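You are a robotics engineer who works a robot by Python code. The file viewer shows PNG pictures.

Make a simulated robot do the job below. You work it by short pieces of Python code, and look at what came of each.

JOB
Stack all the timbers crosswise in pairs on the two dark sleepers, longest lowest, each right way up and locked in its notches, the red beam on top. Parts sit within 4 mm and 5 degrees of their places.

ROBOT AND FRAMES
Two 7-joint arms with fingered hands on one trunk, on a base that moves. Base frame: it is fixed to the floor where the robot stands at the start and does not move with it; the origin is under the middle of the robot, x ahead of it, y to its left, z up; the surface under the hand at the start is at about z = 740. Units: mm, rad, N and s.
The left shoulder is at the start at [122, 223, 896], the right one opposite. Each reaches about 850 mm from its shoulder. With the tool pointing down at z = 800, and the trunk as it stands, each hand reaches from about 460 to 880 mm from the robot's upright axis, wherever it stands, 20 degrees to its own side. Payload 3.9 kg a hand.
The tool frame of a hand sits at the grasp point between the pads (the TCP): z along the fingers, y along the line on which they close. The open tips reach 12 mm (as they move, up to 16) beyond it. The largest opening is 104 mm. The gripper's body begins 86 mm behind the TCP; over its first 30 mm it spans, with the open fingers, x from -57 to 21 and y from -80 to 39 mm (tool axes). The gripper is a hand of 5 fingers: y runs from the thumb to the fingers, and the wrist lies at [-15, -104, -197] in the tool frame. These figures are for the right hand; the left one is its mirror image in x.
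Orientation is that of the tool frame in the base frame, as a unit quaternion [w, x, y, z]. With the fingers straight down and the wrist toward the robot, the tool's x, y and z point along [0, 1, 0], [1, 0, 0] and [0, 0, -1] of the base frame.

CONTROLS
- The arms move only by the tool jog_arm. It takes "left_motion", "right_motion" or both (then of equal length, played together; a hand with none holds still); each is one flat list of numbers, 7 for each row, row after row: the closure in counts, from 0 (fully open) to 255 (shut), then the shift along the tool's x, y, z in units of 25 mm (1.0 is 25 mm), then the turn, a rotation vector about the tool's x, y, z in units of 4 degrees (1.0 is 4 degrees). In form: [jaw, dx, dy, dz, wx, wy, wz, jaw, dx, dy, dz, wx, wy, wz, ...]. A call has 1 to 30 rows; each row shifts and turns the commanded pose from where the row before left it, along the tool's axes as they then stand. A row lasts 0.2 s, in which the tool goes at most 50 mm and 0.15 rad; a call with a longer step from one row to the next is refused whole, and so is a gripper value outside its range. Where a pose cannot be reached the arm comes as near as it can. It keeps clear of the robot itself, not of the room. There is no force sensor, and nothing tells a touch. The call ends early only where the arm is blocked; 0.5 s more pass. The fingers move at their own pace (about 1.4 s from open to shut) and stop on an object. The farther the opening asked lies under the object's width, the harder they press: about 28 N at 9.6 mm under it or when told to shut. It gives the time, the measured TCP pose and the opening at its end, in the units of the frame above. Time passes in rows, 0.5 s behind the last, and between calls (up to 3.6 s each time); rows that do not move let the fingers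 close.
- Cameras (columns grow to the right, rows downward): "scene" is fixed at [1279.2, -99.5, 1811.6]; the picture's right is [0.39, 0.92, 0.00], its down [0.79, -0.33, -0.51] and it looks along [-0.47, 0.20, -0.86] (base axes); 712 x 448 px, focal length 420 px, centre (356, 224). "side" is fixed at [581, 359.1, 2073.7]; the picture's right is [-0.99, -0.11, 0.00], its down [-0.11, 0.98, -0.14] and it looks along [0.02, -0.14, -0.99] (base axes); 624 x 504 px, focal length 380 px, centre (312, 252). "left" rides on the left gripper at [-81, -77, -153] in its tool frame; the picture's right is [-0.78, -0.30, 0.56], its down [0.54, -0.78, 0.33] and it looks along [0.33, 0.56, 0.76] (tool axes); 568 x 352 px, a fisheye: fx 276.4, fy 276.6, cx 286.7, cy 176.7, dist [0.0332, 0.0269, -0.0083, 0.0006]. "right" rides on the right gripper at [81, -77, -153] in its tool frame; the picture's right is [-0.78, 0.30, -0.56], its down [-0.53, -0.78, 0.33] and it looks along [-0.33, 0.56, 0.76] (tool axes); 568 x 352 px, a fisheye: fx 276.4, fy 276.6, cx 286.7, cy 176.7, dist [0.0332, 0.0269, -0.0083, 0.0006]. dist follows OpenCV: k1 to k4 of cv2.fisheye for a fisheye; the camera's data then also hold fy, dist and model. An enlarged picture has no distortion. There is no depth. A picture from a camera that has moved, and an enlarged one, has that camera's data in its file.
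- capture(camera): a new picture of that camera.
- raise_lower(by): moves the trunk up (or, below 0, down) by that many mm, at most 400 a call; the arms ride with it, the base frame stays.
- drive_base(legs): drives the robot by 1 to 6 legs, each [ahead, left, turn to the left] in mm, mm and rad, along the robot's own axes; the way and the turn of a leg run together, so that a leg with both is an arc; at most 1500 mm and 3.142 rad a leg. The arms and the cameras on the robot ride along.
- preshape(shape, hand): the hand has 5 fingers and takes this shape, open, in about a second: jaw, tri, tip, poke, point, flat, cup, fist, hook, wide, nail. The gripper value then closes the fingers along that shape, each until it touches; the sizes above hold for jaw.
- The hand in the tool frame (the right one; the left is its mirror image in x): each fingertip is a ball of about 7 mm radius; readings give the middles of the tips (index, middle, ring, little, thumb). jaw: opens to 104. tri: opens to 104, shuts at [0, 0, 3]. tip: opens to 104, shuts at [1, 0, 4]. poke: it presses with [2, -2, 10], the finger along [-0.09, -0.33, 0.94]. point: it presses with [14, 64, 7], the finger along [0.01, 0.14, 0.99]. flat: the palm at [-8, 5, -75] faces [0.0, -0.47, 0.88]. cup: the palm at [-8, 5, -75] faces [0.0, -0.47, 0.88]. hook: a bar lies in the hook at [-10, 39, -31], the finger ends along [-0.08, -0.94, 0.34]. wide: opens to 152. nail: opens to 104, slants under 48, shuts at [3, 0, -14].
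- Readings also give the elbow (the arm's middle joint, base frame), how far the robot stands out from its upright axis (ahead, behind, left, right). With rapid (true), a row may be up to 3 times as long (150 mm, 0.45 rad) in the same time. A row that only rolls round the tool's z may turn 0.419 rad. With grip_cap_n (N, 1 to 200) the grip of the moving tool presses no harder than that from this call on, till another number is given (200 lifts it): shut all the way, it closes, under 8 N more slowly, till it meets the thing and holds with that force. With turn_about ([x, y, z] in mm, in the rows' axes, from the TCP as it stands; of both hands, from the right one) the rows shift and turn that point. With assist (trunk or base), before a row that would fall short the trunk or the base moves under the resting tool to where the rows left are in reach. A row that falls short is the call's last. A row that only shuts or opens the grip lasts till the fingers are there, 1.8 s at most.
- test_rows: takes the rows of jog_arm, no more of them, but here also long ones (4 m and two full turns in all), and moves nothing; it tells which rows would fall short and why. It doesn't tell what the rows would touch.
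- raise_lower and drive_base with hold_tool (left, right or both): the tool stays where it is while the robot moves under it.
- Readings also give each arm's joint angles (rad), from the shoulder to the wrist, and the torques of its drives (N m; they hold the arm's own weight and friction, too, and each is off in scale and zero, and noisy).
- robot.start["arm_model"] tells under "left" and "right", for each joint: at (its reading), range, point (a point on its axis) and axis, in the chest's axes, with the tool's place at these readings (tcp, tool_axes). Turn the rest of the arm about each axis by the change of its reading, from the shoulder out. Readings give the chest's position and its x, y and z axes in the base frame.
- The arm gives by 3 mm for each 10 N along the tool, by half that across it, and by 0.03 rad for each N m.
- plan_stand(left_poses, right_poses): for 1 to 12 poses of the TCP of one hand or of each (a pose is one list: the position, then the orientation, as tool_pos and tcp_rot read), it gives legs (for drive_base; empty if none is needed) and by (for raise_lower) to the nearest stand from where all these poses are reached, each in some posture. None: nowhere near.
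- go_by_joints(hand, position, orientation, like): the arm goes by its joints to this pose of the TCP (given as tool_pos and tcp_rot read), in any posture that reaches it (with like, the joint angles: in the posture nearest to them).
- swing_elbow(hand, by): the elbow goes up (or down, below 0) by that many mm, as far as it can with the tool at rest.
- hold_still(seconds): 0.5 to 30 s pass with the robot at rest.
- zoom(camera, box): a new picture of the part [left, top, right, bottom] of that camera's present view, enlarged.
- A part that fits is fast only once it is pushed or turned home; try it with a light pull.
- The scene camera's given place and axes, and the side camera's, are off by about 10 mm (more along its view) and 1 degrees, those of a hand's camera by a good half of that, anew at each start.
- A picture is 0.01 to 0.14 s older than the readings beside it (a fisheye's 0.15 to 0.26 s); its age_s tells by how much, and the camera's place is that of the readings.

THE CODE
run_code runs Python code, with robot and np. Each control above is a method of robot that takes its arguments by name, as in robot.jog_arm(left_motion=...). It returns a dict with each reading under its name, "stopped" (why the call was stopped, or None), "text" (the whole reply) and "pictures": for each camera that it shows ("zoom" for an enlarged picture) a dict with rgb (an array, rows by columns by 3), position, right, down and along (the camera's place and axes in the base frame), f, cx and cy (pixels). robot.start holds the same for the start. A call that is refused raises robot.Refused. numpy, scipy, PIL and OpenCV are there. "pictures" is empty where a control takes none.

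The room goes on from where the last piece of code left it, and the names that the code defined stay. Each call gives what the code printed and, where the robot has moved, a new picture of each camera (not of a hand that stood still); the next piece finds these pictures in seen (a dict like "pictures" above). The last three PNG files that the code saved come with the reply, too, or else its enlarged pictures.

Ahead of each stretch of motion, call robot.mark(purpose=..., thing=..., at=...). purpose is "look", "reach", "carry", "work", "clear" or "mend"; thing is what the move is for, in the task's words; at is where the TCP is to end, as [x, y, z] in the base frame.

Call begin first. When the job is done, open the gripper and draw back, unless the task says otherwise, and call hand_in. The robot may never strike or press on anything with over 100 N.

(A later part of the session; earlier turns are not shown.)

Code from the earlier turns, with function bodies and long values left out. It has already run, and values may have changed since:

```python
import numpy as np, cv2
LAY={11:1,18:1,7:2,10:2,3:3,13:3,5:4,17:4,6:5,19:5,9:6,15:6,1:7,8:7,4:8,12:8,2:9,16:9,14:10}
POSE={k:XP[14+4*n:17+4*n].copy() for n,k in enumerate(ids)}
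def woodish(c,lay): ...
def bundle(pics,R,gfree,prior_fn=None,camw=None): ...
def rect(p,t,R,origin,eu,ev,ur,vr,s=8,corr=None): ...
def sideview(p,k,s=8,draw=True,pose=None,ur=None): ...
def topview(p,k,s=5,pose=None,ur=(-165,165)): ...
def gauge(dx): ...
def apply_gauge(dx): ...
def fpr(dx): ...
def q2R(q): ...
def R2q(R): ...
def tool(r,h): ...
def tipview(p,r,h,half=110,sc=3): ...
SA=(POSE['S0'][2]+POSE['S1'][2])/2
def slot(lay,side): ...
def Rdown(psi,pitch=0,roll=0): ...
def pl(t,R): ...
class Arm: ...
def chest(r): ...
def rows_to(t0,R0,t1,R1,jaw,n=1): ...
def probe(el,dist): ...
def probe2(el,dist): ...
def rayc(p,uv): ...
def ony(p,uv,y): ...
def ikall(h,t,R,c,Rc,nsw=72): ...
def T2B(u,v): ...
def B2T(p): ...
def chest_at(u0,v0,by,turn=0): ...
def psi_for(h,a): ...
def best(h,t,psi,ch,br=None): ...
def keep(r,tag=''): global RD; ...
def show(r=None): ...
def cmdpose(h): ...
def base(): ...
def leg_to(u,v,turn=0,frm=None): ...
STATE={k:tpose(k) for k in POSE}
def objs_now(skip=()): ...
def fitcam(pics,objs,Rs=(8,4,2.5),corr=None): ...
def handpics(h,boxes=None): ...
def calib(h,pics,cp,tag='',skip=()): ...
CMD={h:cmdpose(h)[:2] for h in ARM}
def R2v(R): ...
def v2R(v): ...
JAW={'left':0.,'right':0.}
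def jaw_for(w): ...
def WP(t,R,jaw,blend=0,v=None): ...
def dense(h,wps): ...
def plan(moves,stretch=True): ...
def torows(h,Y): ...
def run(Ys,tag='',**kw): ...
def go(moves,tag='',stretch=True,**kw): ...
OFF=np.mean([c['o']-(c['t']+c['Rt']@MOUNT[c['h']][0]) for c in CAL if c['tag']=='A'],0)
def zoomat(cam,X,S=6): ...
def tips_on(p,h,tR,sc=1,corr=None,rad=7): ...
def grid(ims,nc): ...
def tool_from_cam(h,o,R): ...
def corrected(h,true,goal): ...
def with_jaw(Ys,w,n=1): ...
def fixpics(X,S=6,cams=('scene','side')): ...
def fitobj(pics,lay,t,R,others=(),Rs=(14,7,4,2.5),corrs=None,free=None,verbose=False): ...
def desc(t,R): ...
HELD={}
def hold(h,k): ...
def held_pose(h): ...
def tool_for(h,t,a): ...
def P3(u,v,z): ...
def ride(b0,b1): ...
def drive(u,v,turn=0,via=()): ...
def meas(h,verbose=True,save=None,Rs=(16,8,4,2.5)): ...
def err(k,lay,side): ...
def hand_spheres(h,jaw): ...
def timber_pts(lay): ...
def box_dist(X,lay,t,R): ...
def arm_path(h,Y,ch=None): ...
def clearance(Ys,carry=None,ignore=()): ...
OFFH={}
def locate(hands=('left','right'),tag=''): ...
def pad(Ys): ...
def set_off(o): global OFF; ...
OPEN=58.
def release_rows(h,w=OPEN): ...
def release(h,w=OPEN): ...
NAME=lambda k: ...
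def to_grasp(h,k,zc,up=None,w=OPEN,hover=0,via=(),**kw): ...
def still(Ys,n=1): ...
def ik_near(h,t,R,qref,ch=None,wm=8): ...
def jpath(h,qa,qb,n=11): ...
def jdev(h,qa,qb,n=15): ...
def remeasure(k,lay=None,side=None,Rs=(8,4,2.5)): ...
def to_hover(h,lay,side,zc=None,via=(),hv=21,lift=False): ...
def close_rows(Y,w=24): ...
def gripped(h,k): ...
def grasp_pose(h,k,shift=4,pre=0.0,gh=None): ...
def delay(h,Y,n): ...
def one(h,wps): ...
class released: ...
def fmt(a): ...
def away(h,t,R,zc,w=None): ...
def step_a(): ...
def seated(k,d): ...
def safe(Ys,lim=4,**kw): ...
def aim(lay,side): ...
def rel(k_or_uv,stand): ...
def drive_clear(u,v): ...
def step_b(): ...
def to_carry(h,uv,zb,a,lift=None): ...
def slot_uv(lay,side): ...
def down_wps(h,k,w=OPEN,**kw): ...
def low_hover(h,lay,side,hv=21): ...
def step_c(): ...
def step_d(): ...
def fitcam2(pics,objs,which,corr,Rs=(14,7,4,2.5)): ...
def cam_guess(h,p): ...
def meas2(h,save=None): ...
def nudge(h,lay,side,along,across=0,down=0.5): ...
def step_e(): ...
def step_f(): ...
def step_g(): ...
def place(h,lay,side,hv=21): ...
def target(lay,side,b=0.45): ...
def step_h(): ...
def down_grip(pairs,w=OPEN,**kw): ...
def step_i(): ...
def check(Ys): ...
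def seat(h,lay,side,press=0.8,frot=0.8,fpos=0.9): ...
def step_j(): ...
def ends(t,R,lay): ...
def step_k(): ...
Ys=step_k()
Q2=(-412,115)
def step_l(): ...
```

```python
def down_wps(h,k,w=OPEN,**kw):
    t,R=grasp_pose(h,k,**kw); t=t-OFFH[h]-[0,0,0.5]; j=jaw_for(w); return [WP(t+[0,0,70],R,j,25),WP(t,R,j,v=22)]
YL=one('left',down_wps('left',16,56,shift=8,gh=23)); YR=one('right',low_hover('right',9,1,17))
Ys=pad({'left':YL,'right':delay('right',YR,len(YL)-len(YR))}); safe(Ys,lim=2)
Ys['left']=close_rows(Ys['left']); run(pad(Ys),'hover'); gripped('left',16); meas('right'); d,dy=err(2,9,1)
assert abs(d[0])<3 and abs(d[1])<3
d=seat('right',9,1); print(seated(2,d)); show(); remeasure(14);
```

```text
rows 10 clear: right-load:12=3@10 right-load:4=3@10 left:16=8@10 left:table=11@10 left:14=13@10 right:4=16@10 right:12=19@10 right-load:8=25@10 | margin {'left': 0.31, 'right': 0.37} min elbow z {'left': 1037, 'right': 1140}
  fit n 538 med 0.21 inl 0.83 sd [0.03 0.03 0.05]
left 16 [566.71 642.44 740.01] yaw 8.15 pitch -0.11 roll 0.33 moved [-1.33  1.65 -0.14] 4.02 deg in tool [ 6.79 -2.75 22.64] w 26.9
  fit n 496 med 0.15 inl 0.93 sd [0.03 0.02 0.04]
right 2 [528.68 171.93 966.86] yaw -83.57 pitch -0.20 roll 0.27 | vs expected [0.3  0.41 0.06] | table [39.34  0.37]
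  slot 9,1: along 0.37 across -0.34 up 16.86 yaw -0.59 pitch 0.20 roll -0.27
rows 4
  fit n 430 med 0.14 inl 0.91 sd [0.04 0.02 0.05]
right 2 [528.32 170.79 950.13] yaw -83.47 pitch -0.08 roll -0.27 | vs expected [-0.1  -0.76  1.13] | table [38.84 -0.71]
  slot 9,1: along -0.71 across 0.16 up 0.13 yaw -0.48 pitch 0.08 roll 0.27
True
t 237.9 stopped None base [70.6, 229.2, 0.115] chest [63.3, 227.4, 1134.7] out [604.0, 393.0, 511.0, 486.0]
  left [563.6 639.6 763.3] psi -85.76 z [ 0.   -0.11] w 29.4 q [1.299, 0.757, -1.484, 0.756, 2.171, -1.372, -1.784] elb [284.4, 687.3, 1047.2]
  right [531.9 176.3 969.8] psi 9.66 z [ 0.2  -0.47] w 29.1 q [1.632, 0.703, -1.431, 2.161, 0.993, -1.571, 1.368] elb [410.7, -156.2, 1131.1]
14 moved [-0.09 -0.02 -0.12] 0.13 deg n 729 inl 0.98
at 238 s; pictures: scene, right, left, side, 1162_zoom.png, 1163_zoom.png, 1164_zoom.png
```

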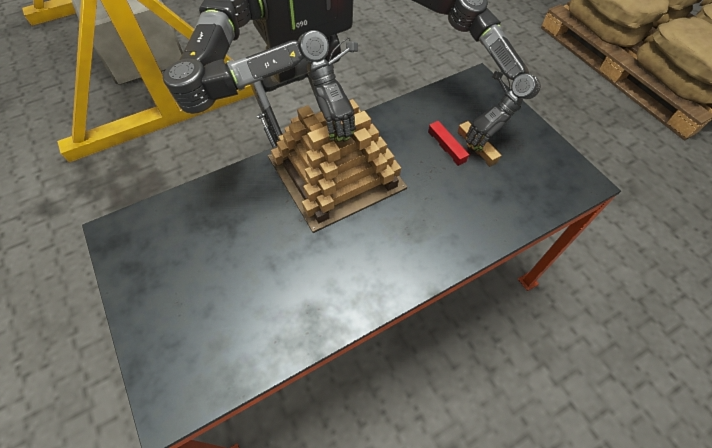

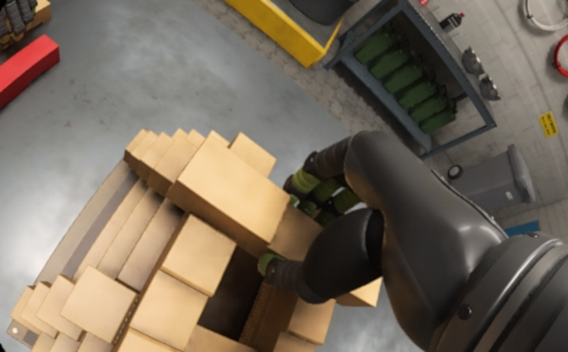

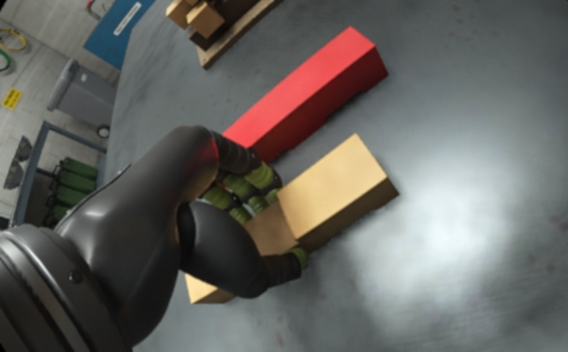

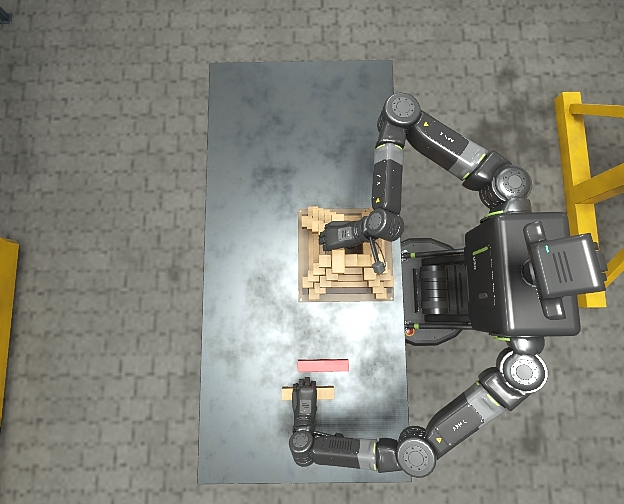

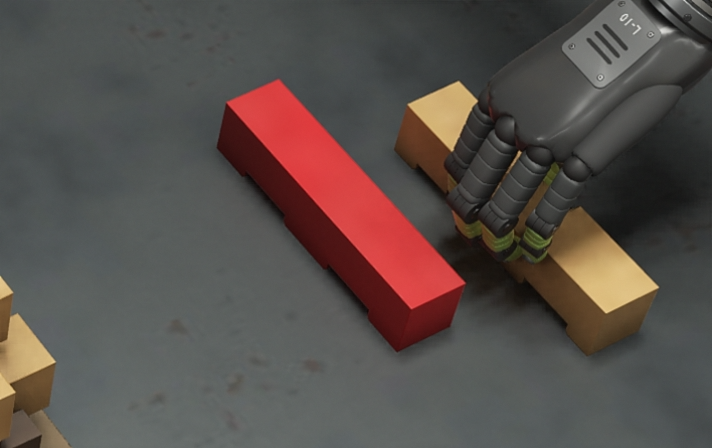

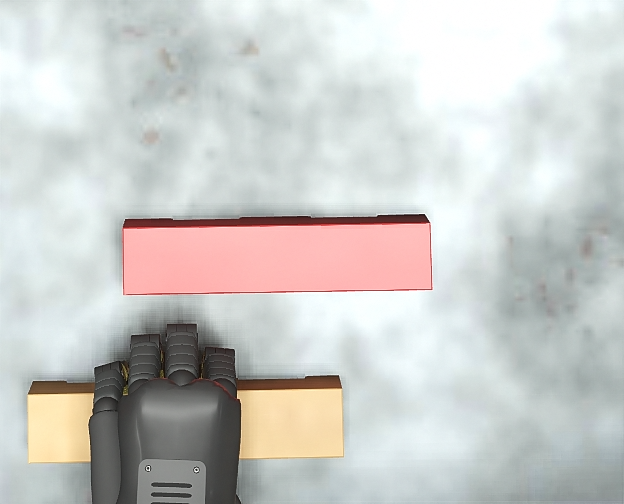

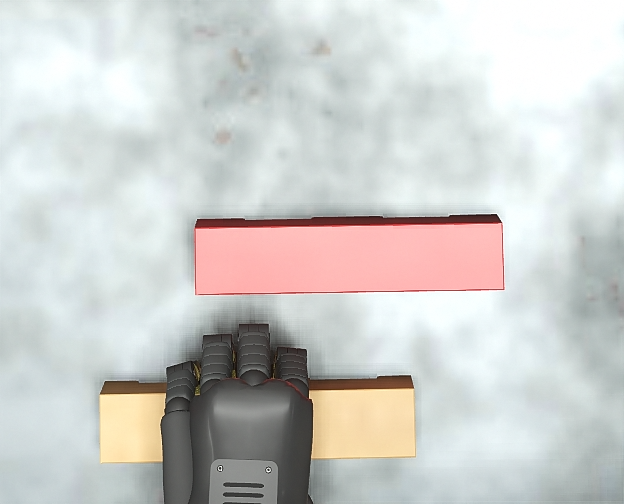

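```python
gripped('left',16)
def step_m():
    t0,R0=CMD['right']
    YR=one('right',[WP(t0+[0,0,68],R0,JAW['right'],30,v=30),WP(P3(70,-290,1035),Rdown(SA),0)])
    YL=one('left',to_hover('left',9,-1,lift=880,zc=1022,hv=24,via=[WP(P3(10,230,1015),Rdown(SA-np.radians(32)),JAW['left'],70)]))
    return still(pad({'left':YL,'right':YR}))
with released('right',56): safe(step_m())
release('right',56); robot.mark(purpose='carry',thing=NAME(16),at=fmt(slot(9,-1)[0]+[0,0,23]))
run(step_m(),'hover'); show(); remeasure(2,side=1); meas('left',save='a.png'); err(16,9,-1); aim(9,-1); print(target.info)
```

```text
fit n 541 med 0.22 inl 0.86 sd [0.03 0.03 0.05]
left 16 [567.03 642.92 739.99] yaw 7.48 pitch -0.07 roll 0.34 moved [ 0.32  0.48 -0.02] -0.68 deg in tool [ 7.14 -3.2  22.66] w 29.4
rows 22 clear: right:4=2@0 right:2=8@0 left-load:12=10@21 left-load:4=10@21 right:12=11@0 left:table=11@0 right:8=15@0 left:14=24@0 left:4=25@21 | margin {'left': 0.23, 'right': 0.36} min elbow z {'left': 1047, 'right': 1128}
Traceback (most recent call last):
  File "code87", line 7, in <module>
    with released('right',56): safe(step_m())
                               ~~~~^^^^^^^^^^
  File "code47", line 4, in safe
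    w=clearance(Ys,**kw); assert check(Ys),'reach'; assert min(v[0] for v in w.values())>lim,'clearance'
                                                           ^^^^^^^^^^^^^^^^^^^^^^^^^^^^^^^^^
AssertionError: clearance
at 238 s; pictures: scene, side, 1167_zoom.png, 1168_zoom.png, 1169_zoom.png
```

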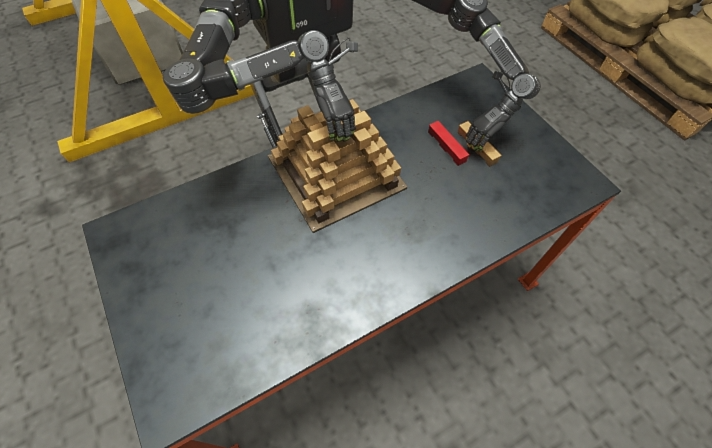

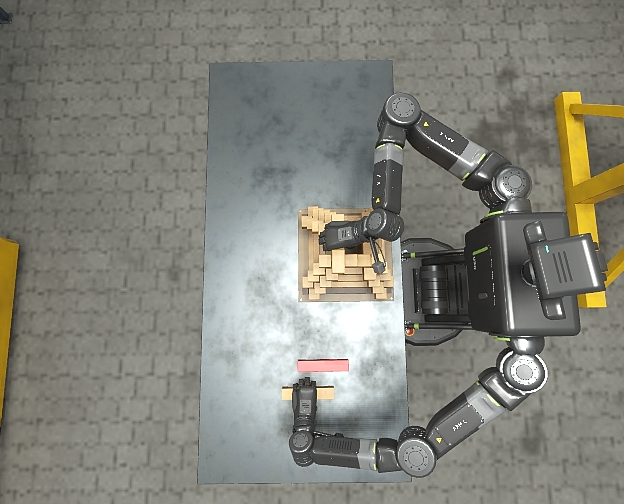

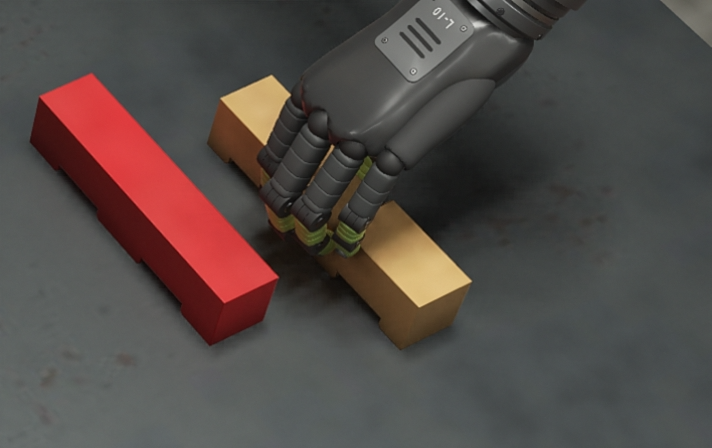

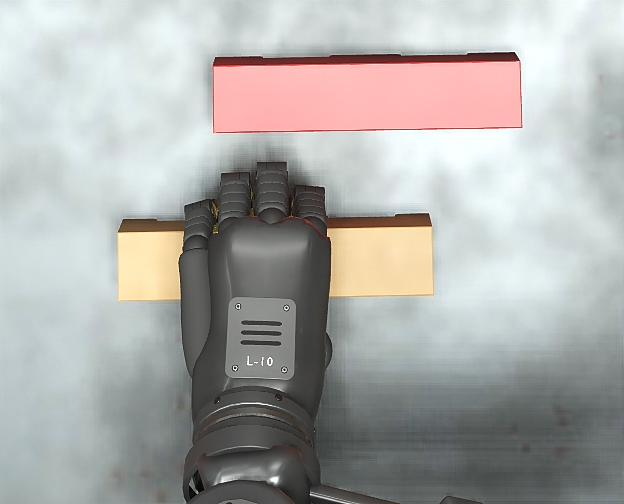

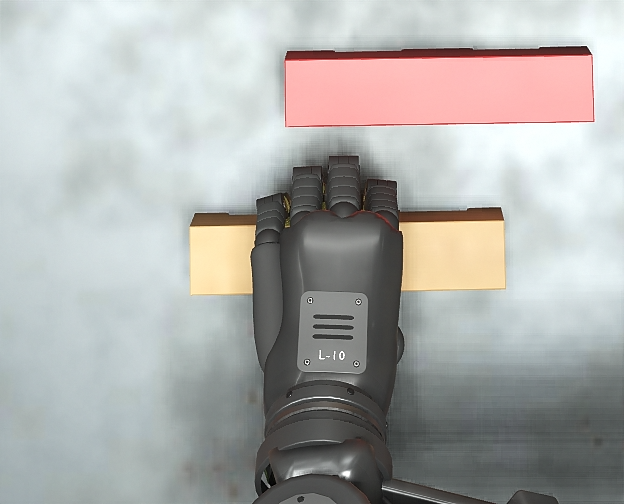

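```python
import inspect
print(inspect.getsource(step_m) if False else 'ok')
print(HELD.keys(), JAW)
with released('right',54):
    Ys=step_m()
    print(safe(Ys,lim=0))
```

```text
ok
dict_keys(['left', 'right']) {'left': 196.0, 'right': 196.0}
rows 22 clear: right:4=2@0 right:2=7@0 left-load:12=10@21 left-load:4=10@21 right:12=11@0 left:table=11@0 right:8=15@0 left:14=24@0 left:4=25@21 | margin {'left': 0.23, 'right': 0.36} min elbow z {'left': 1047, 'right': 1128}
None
at 238 s; pictures: scene, side
```

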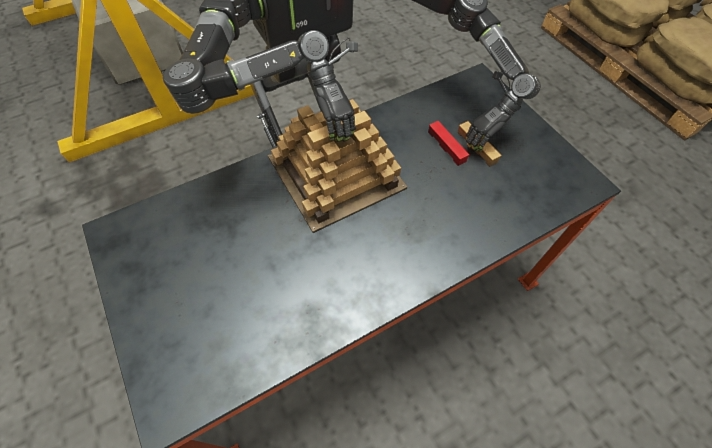

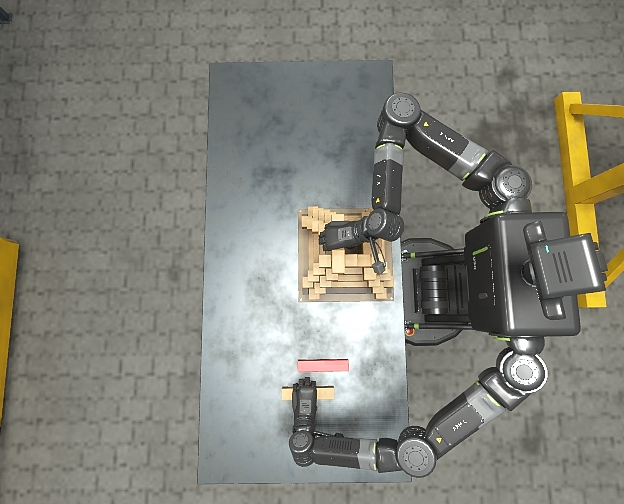

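```python
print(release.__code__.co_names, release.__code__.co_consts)
release('right',54)
robot.mark(purpose='carry',thing=NAME(16),at=fmt(slot(9,-1)[0]+[0,0,23]))
run(step_m(),'hover')
remeasure(2,side=1); meas('left',save='a.png'); err(16,9,-1); aim(9,-1)
```

```text
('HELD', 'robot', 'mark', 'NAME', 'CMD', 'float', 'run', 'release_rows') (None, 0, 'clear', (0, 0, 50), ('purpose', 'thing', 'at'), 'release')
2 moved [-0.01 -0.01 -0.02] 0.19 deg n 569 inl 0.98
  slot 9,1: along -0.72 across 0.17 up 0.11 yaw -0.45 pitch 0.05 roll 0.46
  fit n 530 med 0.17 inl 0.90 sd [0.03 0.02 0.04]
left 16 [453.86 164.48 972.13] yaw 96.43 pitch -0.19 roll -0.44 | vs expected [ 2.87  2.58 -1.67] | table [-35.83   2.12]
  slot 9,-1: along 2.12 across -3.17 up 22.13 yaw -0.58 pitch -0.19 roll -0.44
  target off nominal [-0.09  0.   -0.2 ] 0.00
at 245 s; pictures: scene, right, left, side, a.png
```

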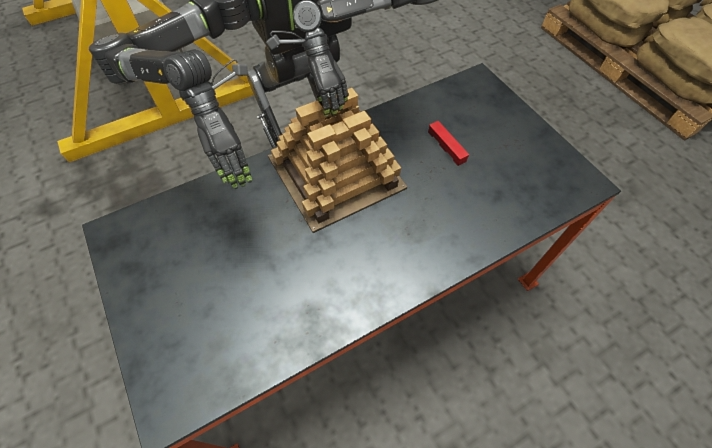

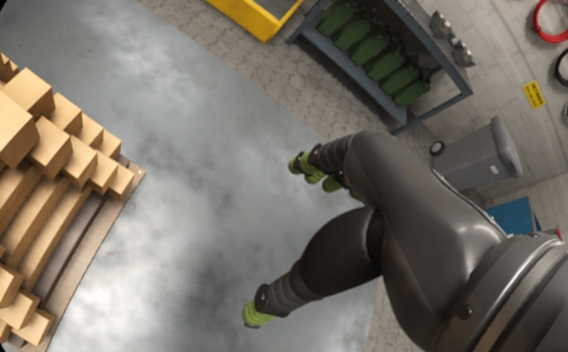

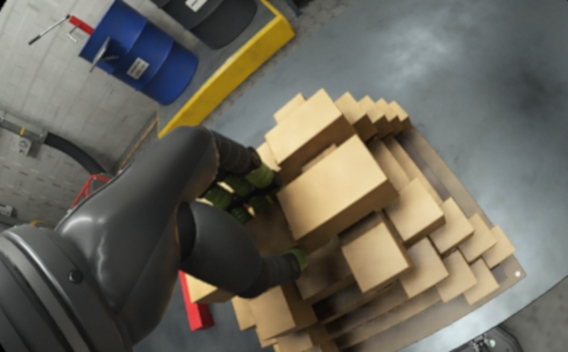

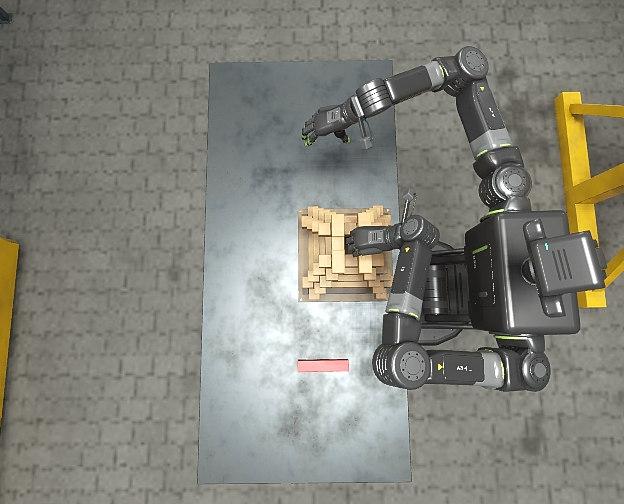

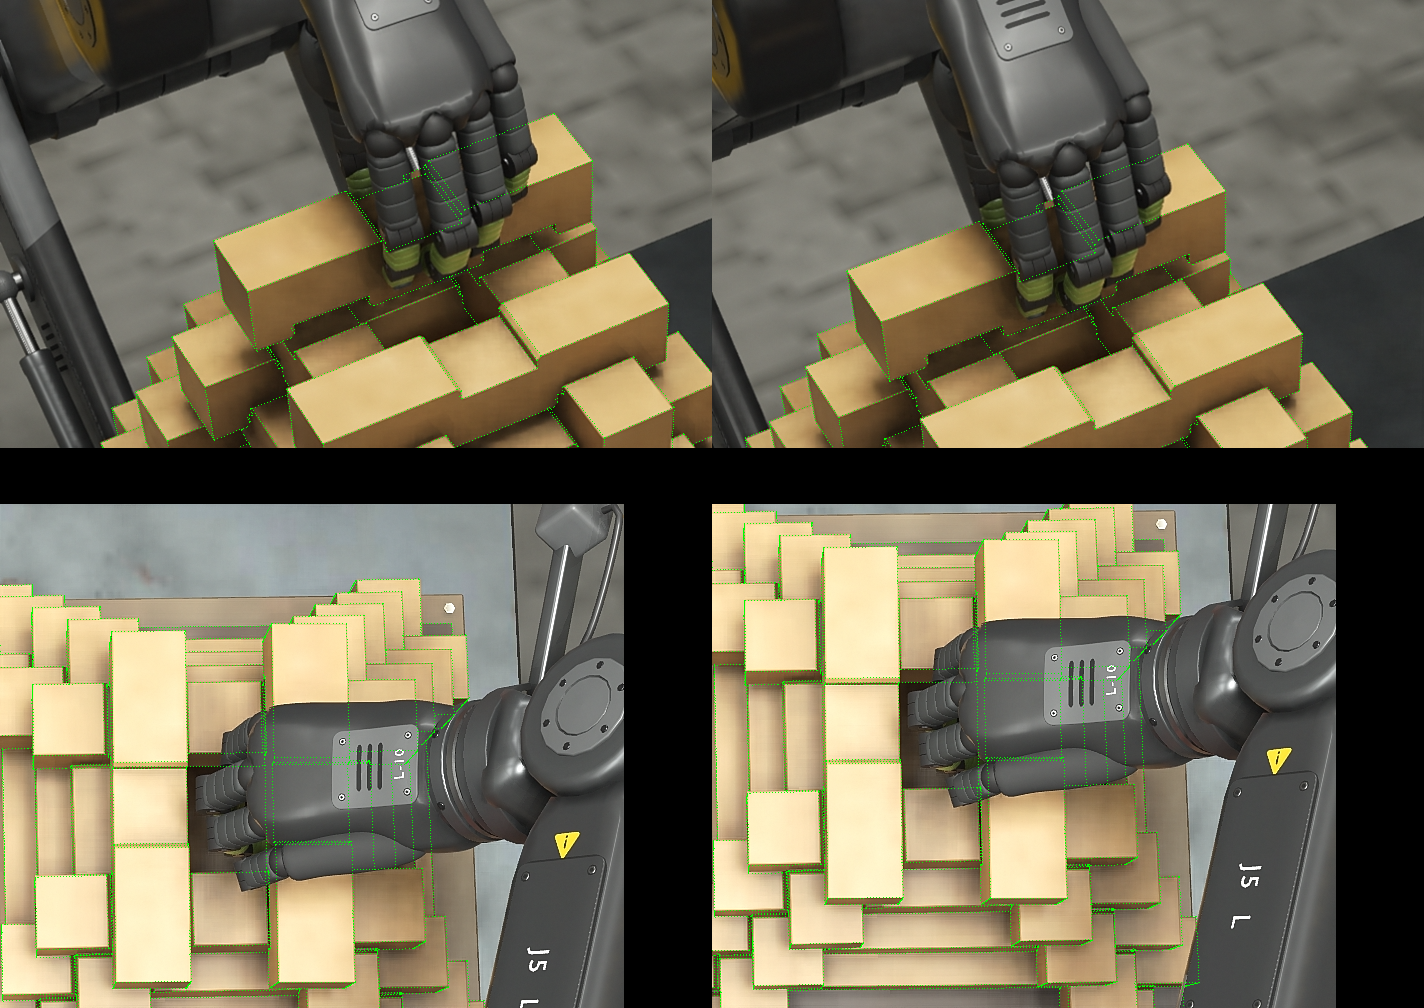

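```python
d=place('left',9,-1,hv=17)
print(d)
```

```text
rows 3 clear: left-load:12=3@2 left-load:4=3@2 left:4=19@2 left:12=22@2 left-load:1=25@2 | margin {'left': 0.38} min elbow z {'left': 1233}
  fit n 531 med 0.18 inl 0.88 sd [0.03 0.02 0.04]
left 16 [450.76 162.76 966.39] yaw 96.94 pitch 0.06 roll 0.06 | vs expected [-0.22  0.86 -0.41] | table [-39.12   0.78]
  slot 9,-1: along 0.78 across 0.12 up 16.39 yaw -0.08 pitch 0.06 roll 0.06
  target off nominal [-0.09  0.   -0.2 ] 0.00
rows 3
  fit n 521 med 0.20 inl 0.87 sd [0.03 0.02 0.04]
left 16 [450.75 161.77 949.99] yaw 97.09 pitch 0.06 roll 0.22 | vs expected [-0.21 -0.21  0.99] | table [-39.24  -0.19]
  slot 9,-1: along -0.19 across 0.24 up -0.01 yaw 0.08 pitch 0.06 roll 0.22
seated True
[-0.19  0.24 -0.01]
at 247 s; pictures: scene, left, side, 1194_zoom.png, 1195_zoom.png, 1196_zoom.png
```

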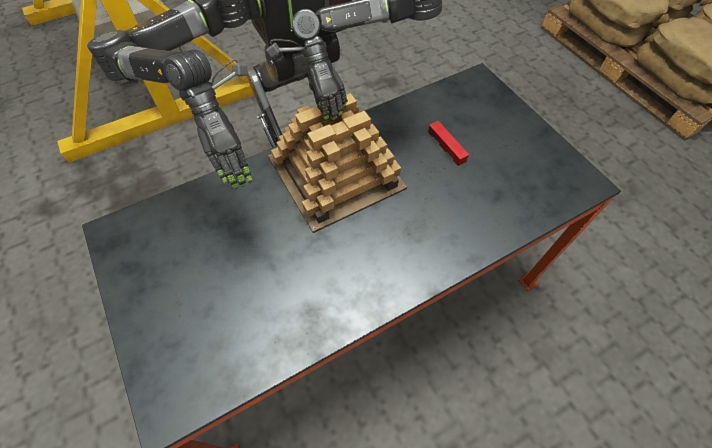

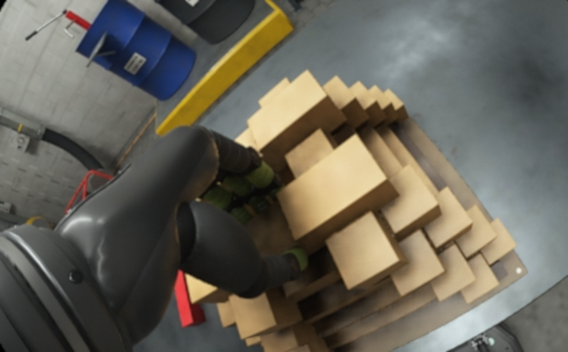

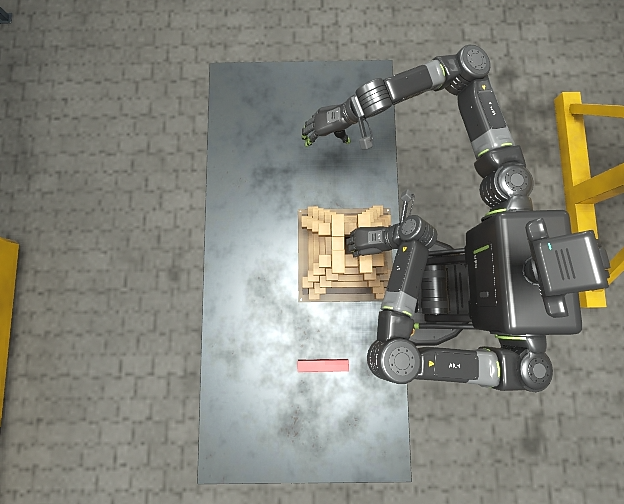

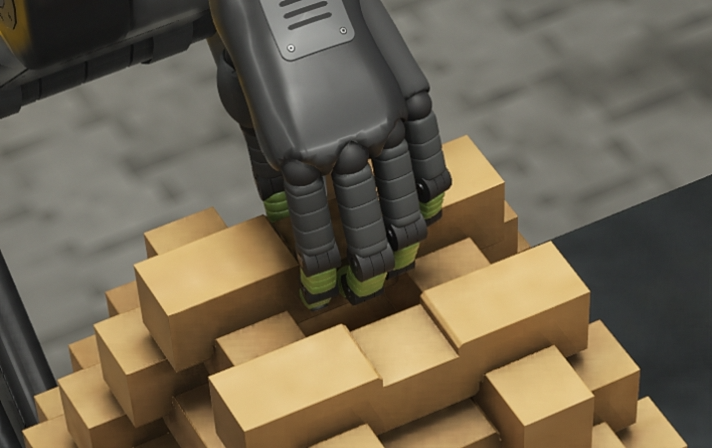

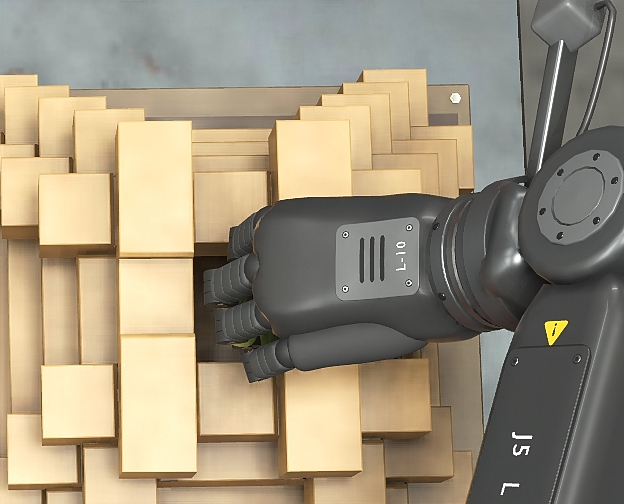

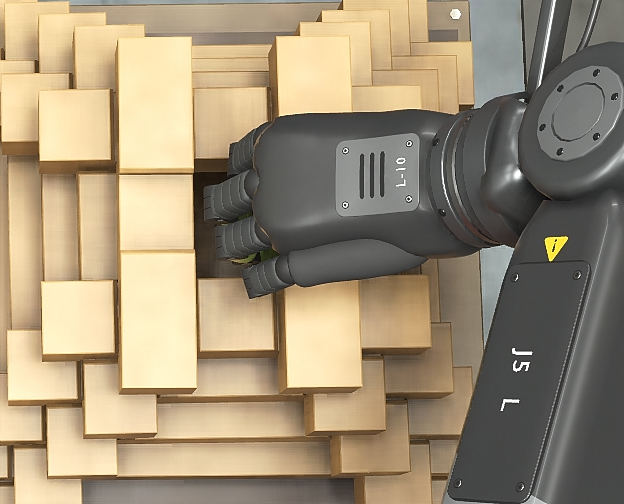

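```python
print(STATE[14], LAY[14] if 14 in LAY else None)
print(CMD['left'])
remeasure(14)
print(STATE[14])
print(slot(10,0))
print(grasp_pose('left',14,shift=3,gh=27))
```

```text
(array([526.63, 549.69, 739.88]), array([[ 0.99, -0.13,  0.  ],
       [ 0.13,  0.99,  0.  ],
       [-0.  , -0.  ,  1.  ]])) 10
(array([456.2 , 152.63, 973.62]), array([[-0.08,  1.  , -0.  ],
       [ 1.  ,  0.08,  0.  ],
       [ 0.  , -0.  , -1.  ]]))
14 moved [-0.   -0.    0.01] 0.01 deg n 730 inl 0.98
(array([526.62, 549.68, 739.89]), array([[ 0.99, -0.13,  0.  ],
       [ 0.13,  0.99,  0.  ],
       [-0.  ,  0.  ,  1.  ]]))
(array([489.68, 166.76, 972.  ]), np.float64(0.12241270112024853))
(array([523.77, 548.31, 766.89]), array([[ 0.99,  0.13,  0.  ],
       [ 0.13, -0.99,  0.  ],
       [ 0.  ,  0.  , -1.  ]]))
at 247 s; pictures: 1199_zoom.png, 1200_zoom.png, 1201_zoom.png
```

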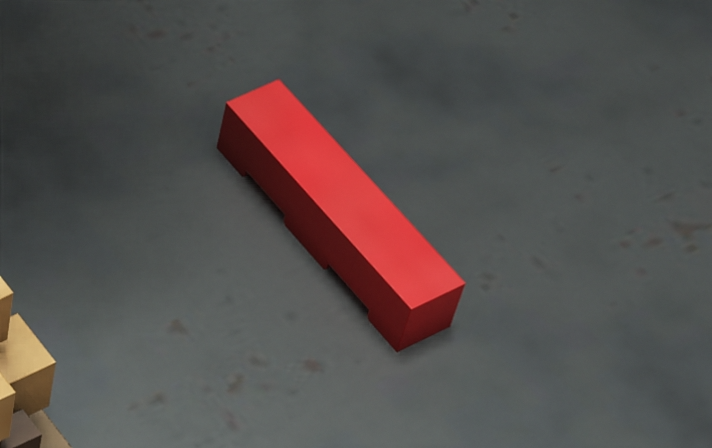

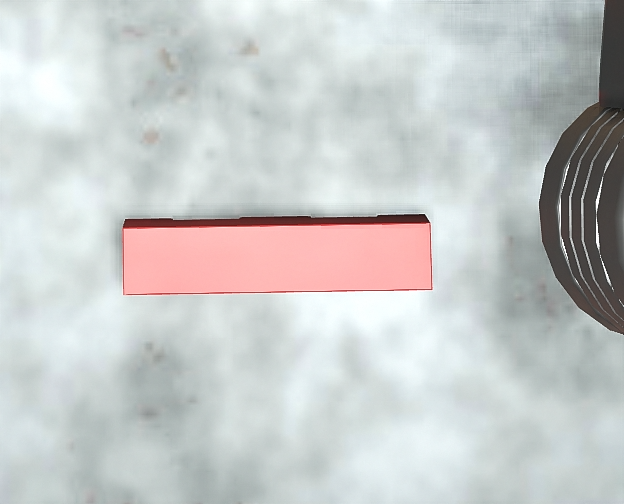

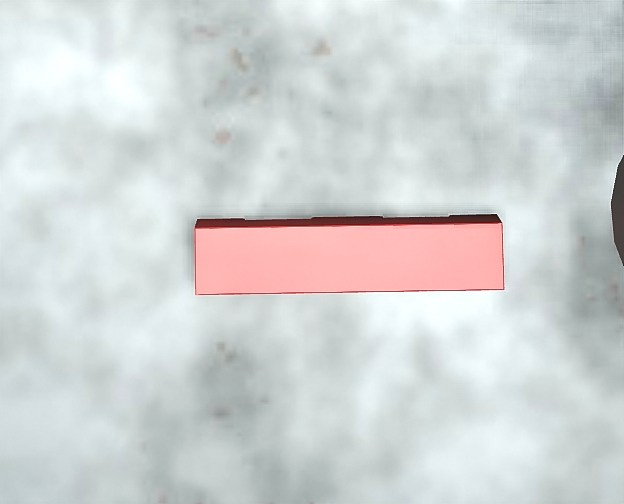

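```python
import dis
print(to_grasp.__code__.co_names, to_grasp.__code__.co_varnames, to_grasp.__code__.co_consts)
with released('left',51):
    w=to_grasp('left',14,1030,shift=3,gh=27)
    print(type(w),len(w))
    for x in w: print(x if not isinstance(x,dict) else {k:(np.round(v,1) if k!='R' else None) for k,v in x.items() if v is not None})
```

```text
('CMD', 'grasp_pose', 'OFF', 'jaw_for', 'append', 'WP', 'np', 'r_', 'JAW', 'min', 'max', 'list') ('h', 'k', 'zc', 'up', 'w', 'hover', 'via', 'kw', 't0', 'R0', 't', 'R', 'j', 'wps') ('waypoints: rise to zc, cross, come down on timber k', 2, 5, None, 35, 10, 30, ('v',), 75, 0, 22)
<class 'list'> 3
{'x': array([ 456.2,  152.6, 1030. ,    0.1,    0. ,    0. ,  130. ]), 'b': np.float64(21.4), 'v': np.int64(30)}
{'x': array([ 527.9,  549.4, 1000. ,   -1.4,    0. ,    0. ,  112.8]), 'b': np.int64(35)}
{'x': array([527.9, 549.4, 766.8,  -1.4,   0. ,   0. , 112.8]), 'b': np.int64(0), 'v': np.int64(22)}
at 247 s; pictures: none, as the robot has not moved
```

```python
def step_n():
    t0,R0=CMD['left']
    t,R=grasp_pose('left',14,shift=3,gh=27)
    base=to_grasp('left',14,1030,shift=3,gh=27)
    tg=base[-1]['x'][:3].copy()
    j=jaw_for(58.)
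    from scipy.spatial.transform import Rotation as Ro, Slerp
    Rm=Slerp([0,1],Ro.from_matrix([R0,R]))(0.55).as_matrix()
    wps=[WP(np.r_[t0[:2],1032],R0,JAW['left'],22,v=30),
         WP(P3(30,215,1005),Rm,j,60),
         WP(np.r_[tg[:2],835],R,j,35),
         WP(tg,R,j,0,v=22)]
    return plan({'left':wps})
with released('left',51):
    Ys=step_n()
    print({h:np.round(Y[:,:4],1) for h,Y in Ys.items()} if isinstance(Ys,dict) else Ys)
    safe(Ys,lim=0)
```

```text
{'left': array([[ 456.2,  152.6,  984.3,    0.1],
       [ 456.2,  152.6, 1009.8,    0.1],
       [ 459.4,  172.6, 1029.7,    0. ],
       [ 465.2,  208.9, 1025.4,   -0.1],
       [ 471. ,  245.2, 1021.2,   -0.3],
       [ 476.8,  281.4, 1017. ,   -0.4],
       [ 482.6,  317.7, 1012.7,   -0.5],
       [ 488.5,  353.7, 1006.9,   -0.7],
       [ 494.6,  388.3,  992.1,   -0.8],
       [ 501. ,  421. ,  966.7,   -0.9],
       [ 507.2,  450.9,  936.2,   -1. ],
       [ 513.5,  480.7,  905.5,   -1.2],
       [ 519.7,  510.6,  874.9,   -1.3],
       [ 525.4,  537.4,  844.3,   -1.4],
       [ 527.6,  548.2,  815.2,   -1.4],
       [ 527.9,  549.4,  792.2,   -1.4],
       [ 527.9,  549.4,  774.2,   -1.4],
       [ 527.9,  549.4,  766.8,   -1.4]])}
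rows 18 clear: left:4=6@0 left:16=6@0 left:14=9@18 left:12=10@0 left:2=10@0 left:table=15@18 left:1=20@0 | margin {'left': 0.37} min elbow z {'left': 1067}
at 247 s; pictures: scene, side
```

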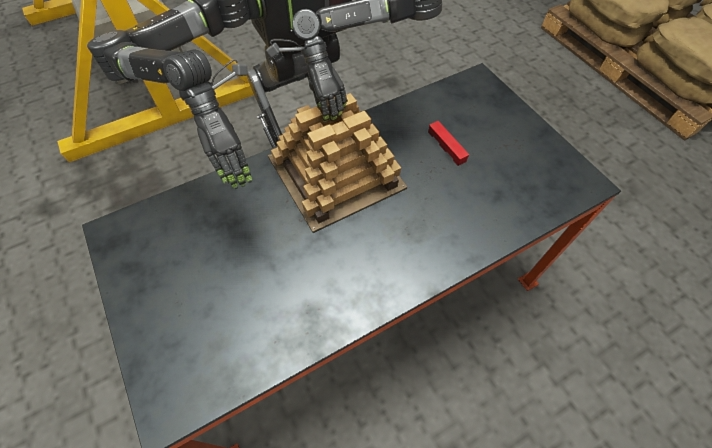

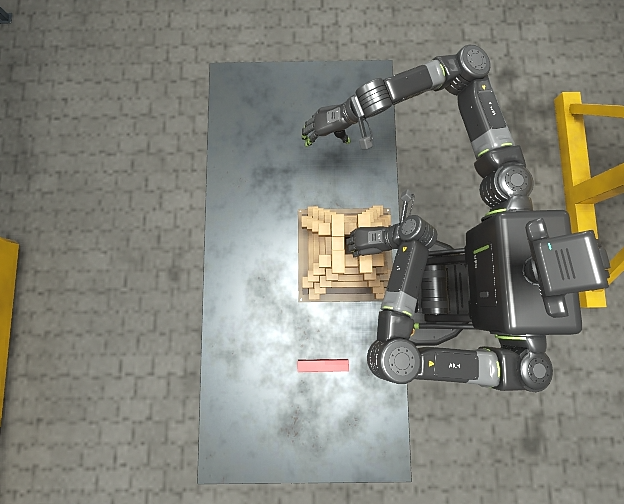

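```python
with released('left',51):
    Yt=close_rows(step_n()['left'])
    print(Yt.shape); print(np.round(Yt[-4:],2))
assert Yt.shape[1]==7 and Yt[-1,6]>180 and len(Yt)<=30
release('left',51)
Ys=step_n(); Ys={'left':close_rows(Ys['left'])}
robot.mark(purpose='reach',thing=NAME(14),at=fmt(Ys['left'][-1,:3]))
run(Ys,'grasp')
gripped('left',14)
remeasure(16,side=-1); remeasure(2,side=1)
```

```text
(19, 7)
[[527.87 549.4  792.15  -1.44   0.     0.   112.79]
 [527.87 549.4  774.17  -1.44   0.     0.   112.79]
 [527.87 549.4  766.79  -1.44   0.     0.   112.79]
 [527.87 549.4  766.79  -1.44   0.     0.   196.15]]
  fit n 509 med 0.23 inl 0.94 sd [0.04 0.03 0.06]
left 14 [526.43 551.69 740.6 ] yaw 9.35 pitch -0.40 roll 0.10 moved [-0.19  2.    0.71] 2.03 deg in tool [ 3.06 -3.01 26.29] w 28.5
16 moved [-0.38 -0.28  0.03] 0.14 deg n 726 inl 0.86
  slot 9,-1: along -0.42 across 0.66 up 0.02 yaw 0.08 pitch 0.05 roll 0.36
2 moved [ 0.   -0.03 -0.04] 0.05 deg n 569 inl 0.98
  slot 9,1: along -0.74 across 0.17 up 0.06 yaw -0.43 pitch 0.04 roll 0.41
at 254 s; pictures: scene, left, side, 1215_zoom.png, 1216_zoom.png, 1217_zoom.png
```

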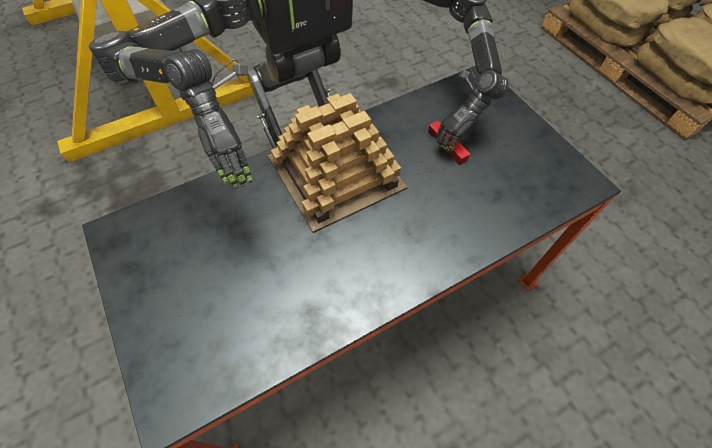

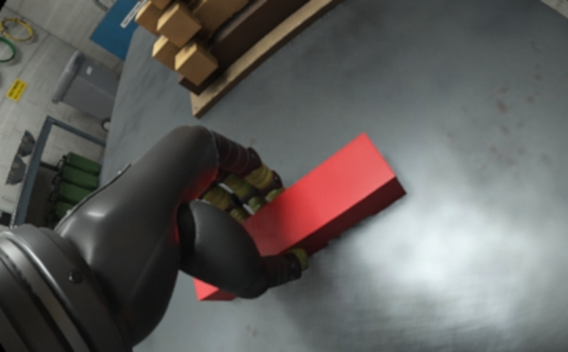

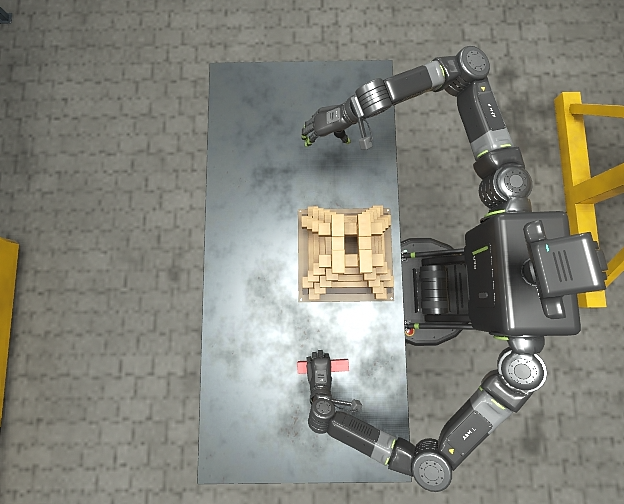

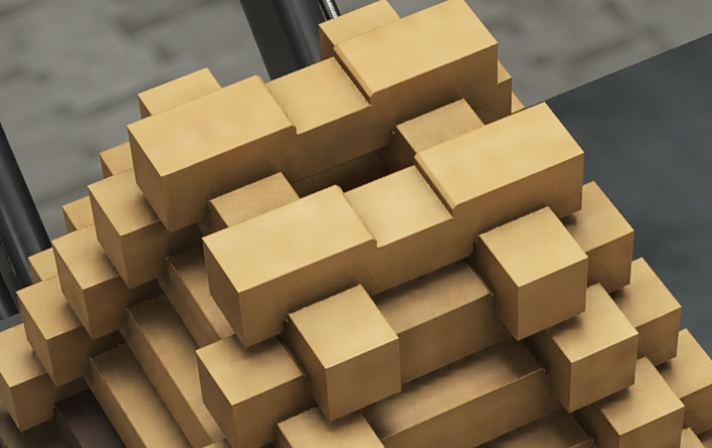

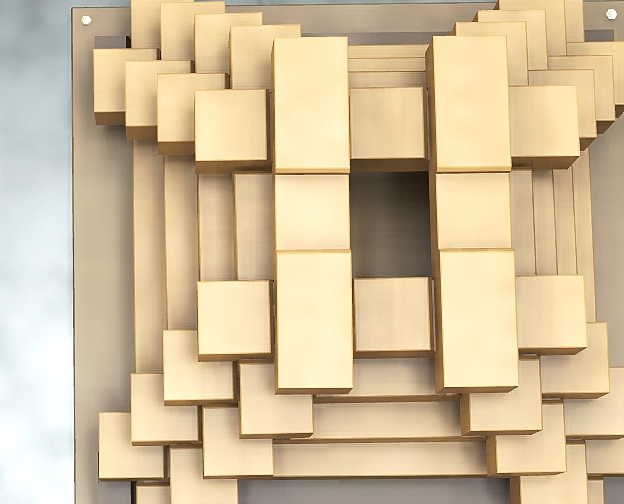

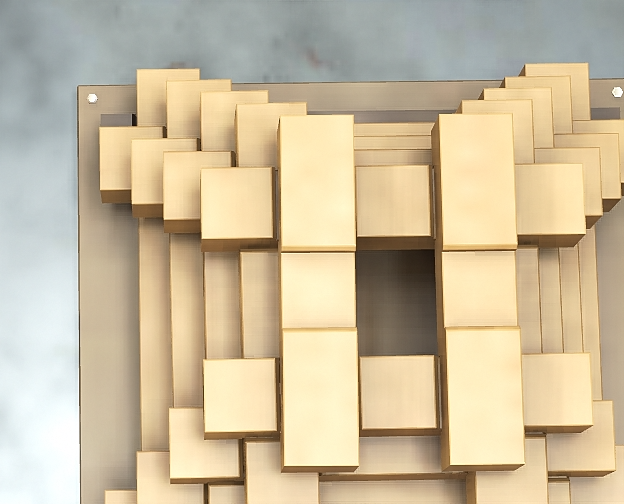

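```python
def step_o():
    t0,R0=CMD['left']
    base=to_hover('left',10,0,zc=1045,hv=24,lift=True)
    return base
for x in step_o(): print({k:(np.round(v,2)) for k,v in x.items()})
Ys=plan({'left':step_o()})
print(np.round(Ys['left'],2))
safe(Ys)
```

```text
{'x': array([ 527.87,  549.4 , 1045.  ,   -1.44,    0.  ,    0.  ,  196.  ]), 'b': np.int64(30), 'v': np.int64(28)}
{'x': array([ 490.73,  164.45, 1045.  ,   -1.49,   -0.  ,   -0.01,  196.  ]), 'b': np.int64(30), 'v': np.int64(38)}
{'x': array([ 490.73,  164.45, 1021.97,   -1.49,   -0.  ,   -0.01,  196.  ]), 'b': np.int64(0), 'v': np.int64(16)}
[[ 527.87  549.4   777.23   -1.44    0.      0.    196.  ]
 [ 527.87  549.4   801.57   -1.44    0.      0.    196.  ]
 [ 527.87  549.4   828.73   -1.44    0.      0.    196.  ]
 [ 527.87  549.4   855.89   -1.44    0.      0.    196.  ]
 [ 527.87  549.4   883.04   -1.44    0.      0.    196.  ]
 [ 527.87  549.4   910.2    -1.44    0.      0.    196.  ]
 [ 527.87  549.4   937.36   -1.44    0.      0.    196.  ]
 [ 527.87  549.4   964.51   -1.44    0.      0.    196.  ]
 [ 527.87  549.4   991.67   -1.44    0.      0.    196.  ]
 [ 527.85  549.27 1018.87   -1.44   -0.     -0.    196.  ]
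 [ 526.31  533.26 1042.9    -1.44   -0.     -0.    196.  ]
 [ 522.84  497.28 1045.     -1.45   -0.     -0.    196.  ]
 [ 519.3   460.6  1045.     -1.45   -0.     -0.    196.  ]
 [ 515.76  423.91 1045.     -1.46   -0.     -0.    196.  ]
 [ 512.22  387.23 1045.     -1.46   -0.     -0.    196.  ]
 [ 508.68  350.54 1045.     -1.47   -0.     -0.    196.  ]
 [ 505.14  313.86 1045.     -1.47   -0.     -0.    196.  ]
 [ 501.6   277.17 1045.     -1.47   -0.     -0.01  196.  ]
 [ 498.06  240.48 1045.     -1.48   -0.     -0.01  196.  ]
 [ 494.58  204.31 1045.     -1.48   -0.     -0.01  196.  ]
 [ 491.9   176.55 1041.96   -1.49   -0.     -0.01  196.  ]
 [ 490.81  165.31 1029.11   -1.49   -0.     -0.01  196.  ]
 [ 490.73  164.45 1021.97   -1.49   -0.     -0.01  196.  ]]
rows 23 clear: left-load:2=10@23 left-load:16=10@23 left:table=15@0 | margin {'left': 0.54} min elbow z {'left': 1042}
at 254 s; pictures: scene, side
```

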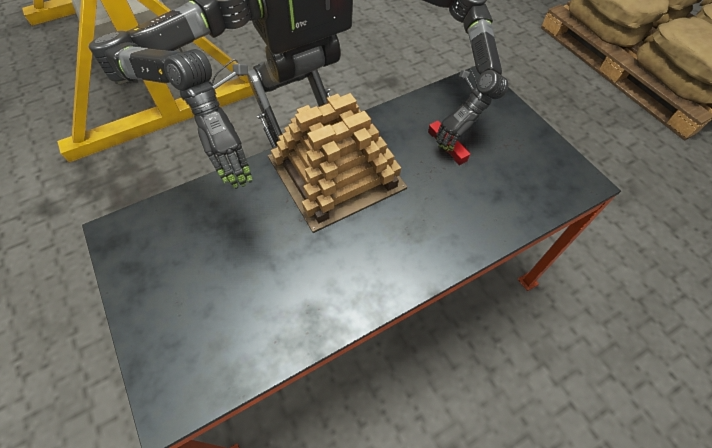

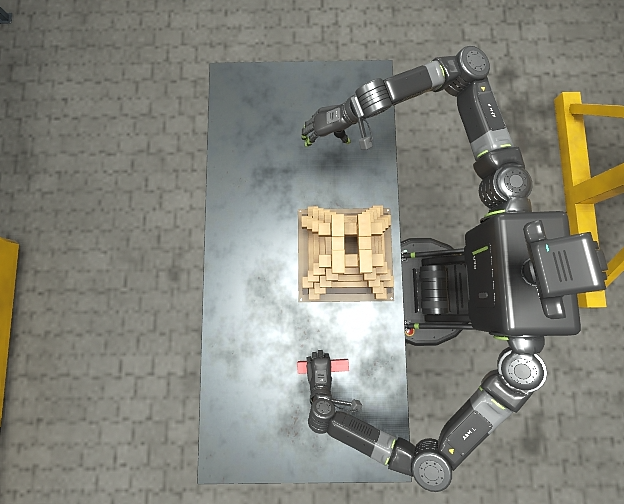

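```python
def step_o():
    t0,R0=CMD['left']
    b=to_hover('left',10,0,zc=1045,hv=24,lift=True)
    w0=dict(b[0]); w0['x']=b[0]['x'].copy(); w0['x'][2]=835; w0['b']=40; w0['v']=28
    w1=dict(b[1]); f=0.55; w1['x']=b[0]['x']*(1-f)+b[1]['x']*f; w1['x'][2]=1040; w1['b']=60; w1['v']=38
    return plan({'left':[w0,w1,b[1],b[2]]})
Ys=step_o(); print(np.round(Ys['left'][:,:3],0).tolist())
safe(Ys)
robot.mark(purpose='carry',thing=NAME(14),at=fmt(Ys['left'][-1,:3]))
run(Ys,'hover')
meas('left',save='a.png'); err(14,10,0); aim(10,0)
```

```text
[[528.0, 549.0, 777.0], [528.0, 549.0, 800.0], [527.0, 544.0, 829.0], [526.0, 527.0, 856.0], [523.0, 501.0, 882.0], [521.0, 475.0, 907.0], [518.0, 450.0, 932.0], [516.0, 424.0, 956.0], [513.0, 398.0, 981.0], [511.0, 372.0, 1006.0], [508.0, 342.0, 1026.0], [505.0, 309.0, 1038.0], [501.0, 273.0, 1042.0], [498.0, 237.0, 1043.0], [494.0, 202.0, 1044.0], [492.0, 176.0, 1041.0], [491.0, 165.0, 1029.0], [491.0, 164.0, 1022.0]]
rows 18 clear: left-load:2=10@18 left-load:16=10@18 left:table=15@0 | margin {'left': 0.57} min elbow z {'left': 1042}
  fit n 439 med 0.31 inl 0.91 sd [0.04 0.02 0.06]
left 14 [491.2  166.57 995.76] yaw 6.48 pitch -1.18 roll -0.06 | vs expected [ 1.57 -0.02 -0.04] | table [ 1.49 -0.37]
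  slot 10,0: along 1.49 across -0.37 up 23.76 yaw -0.53 pitch -1.18 roll -0.06
  target off nominal [-0.07 -0.15 -0.2 ] -0.23
at 259 s; pictures: scene, left, side, a.png
```

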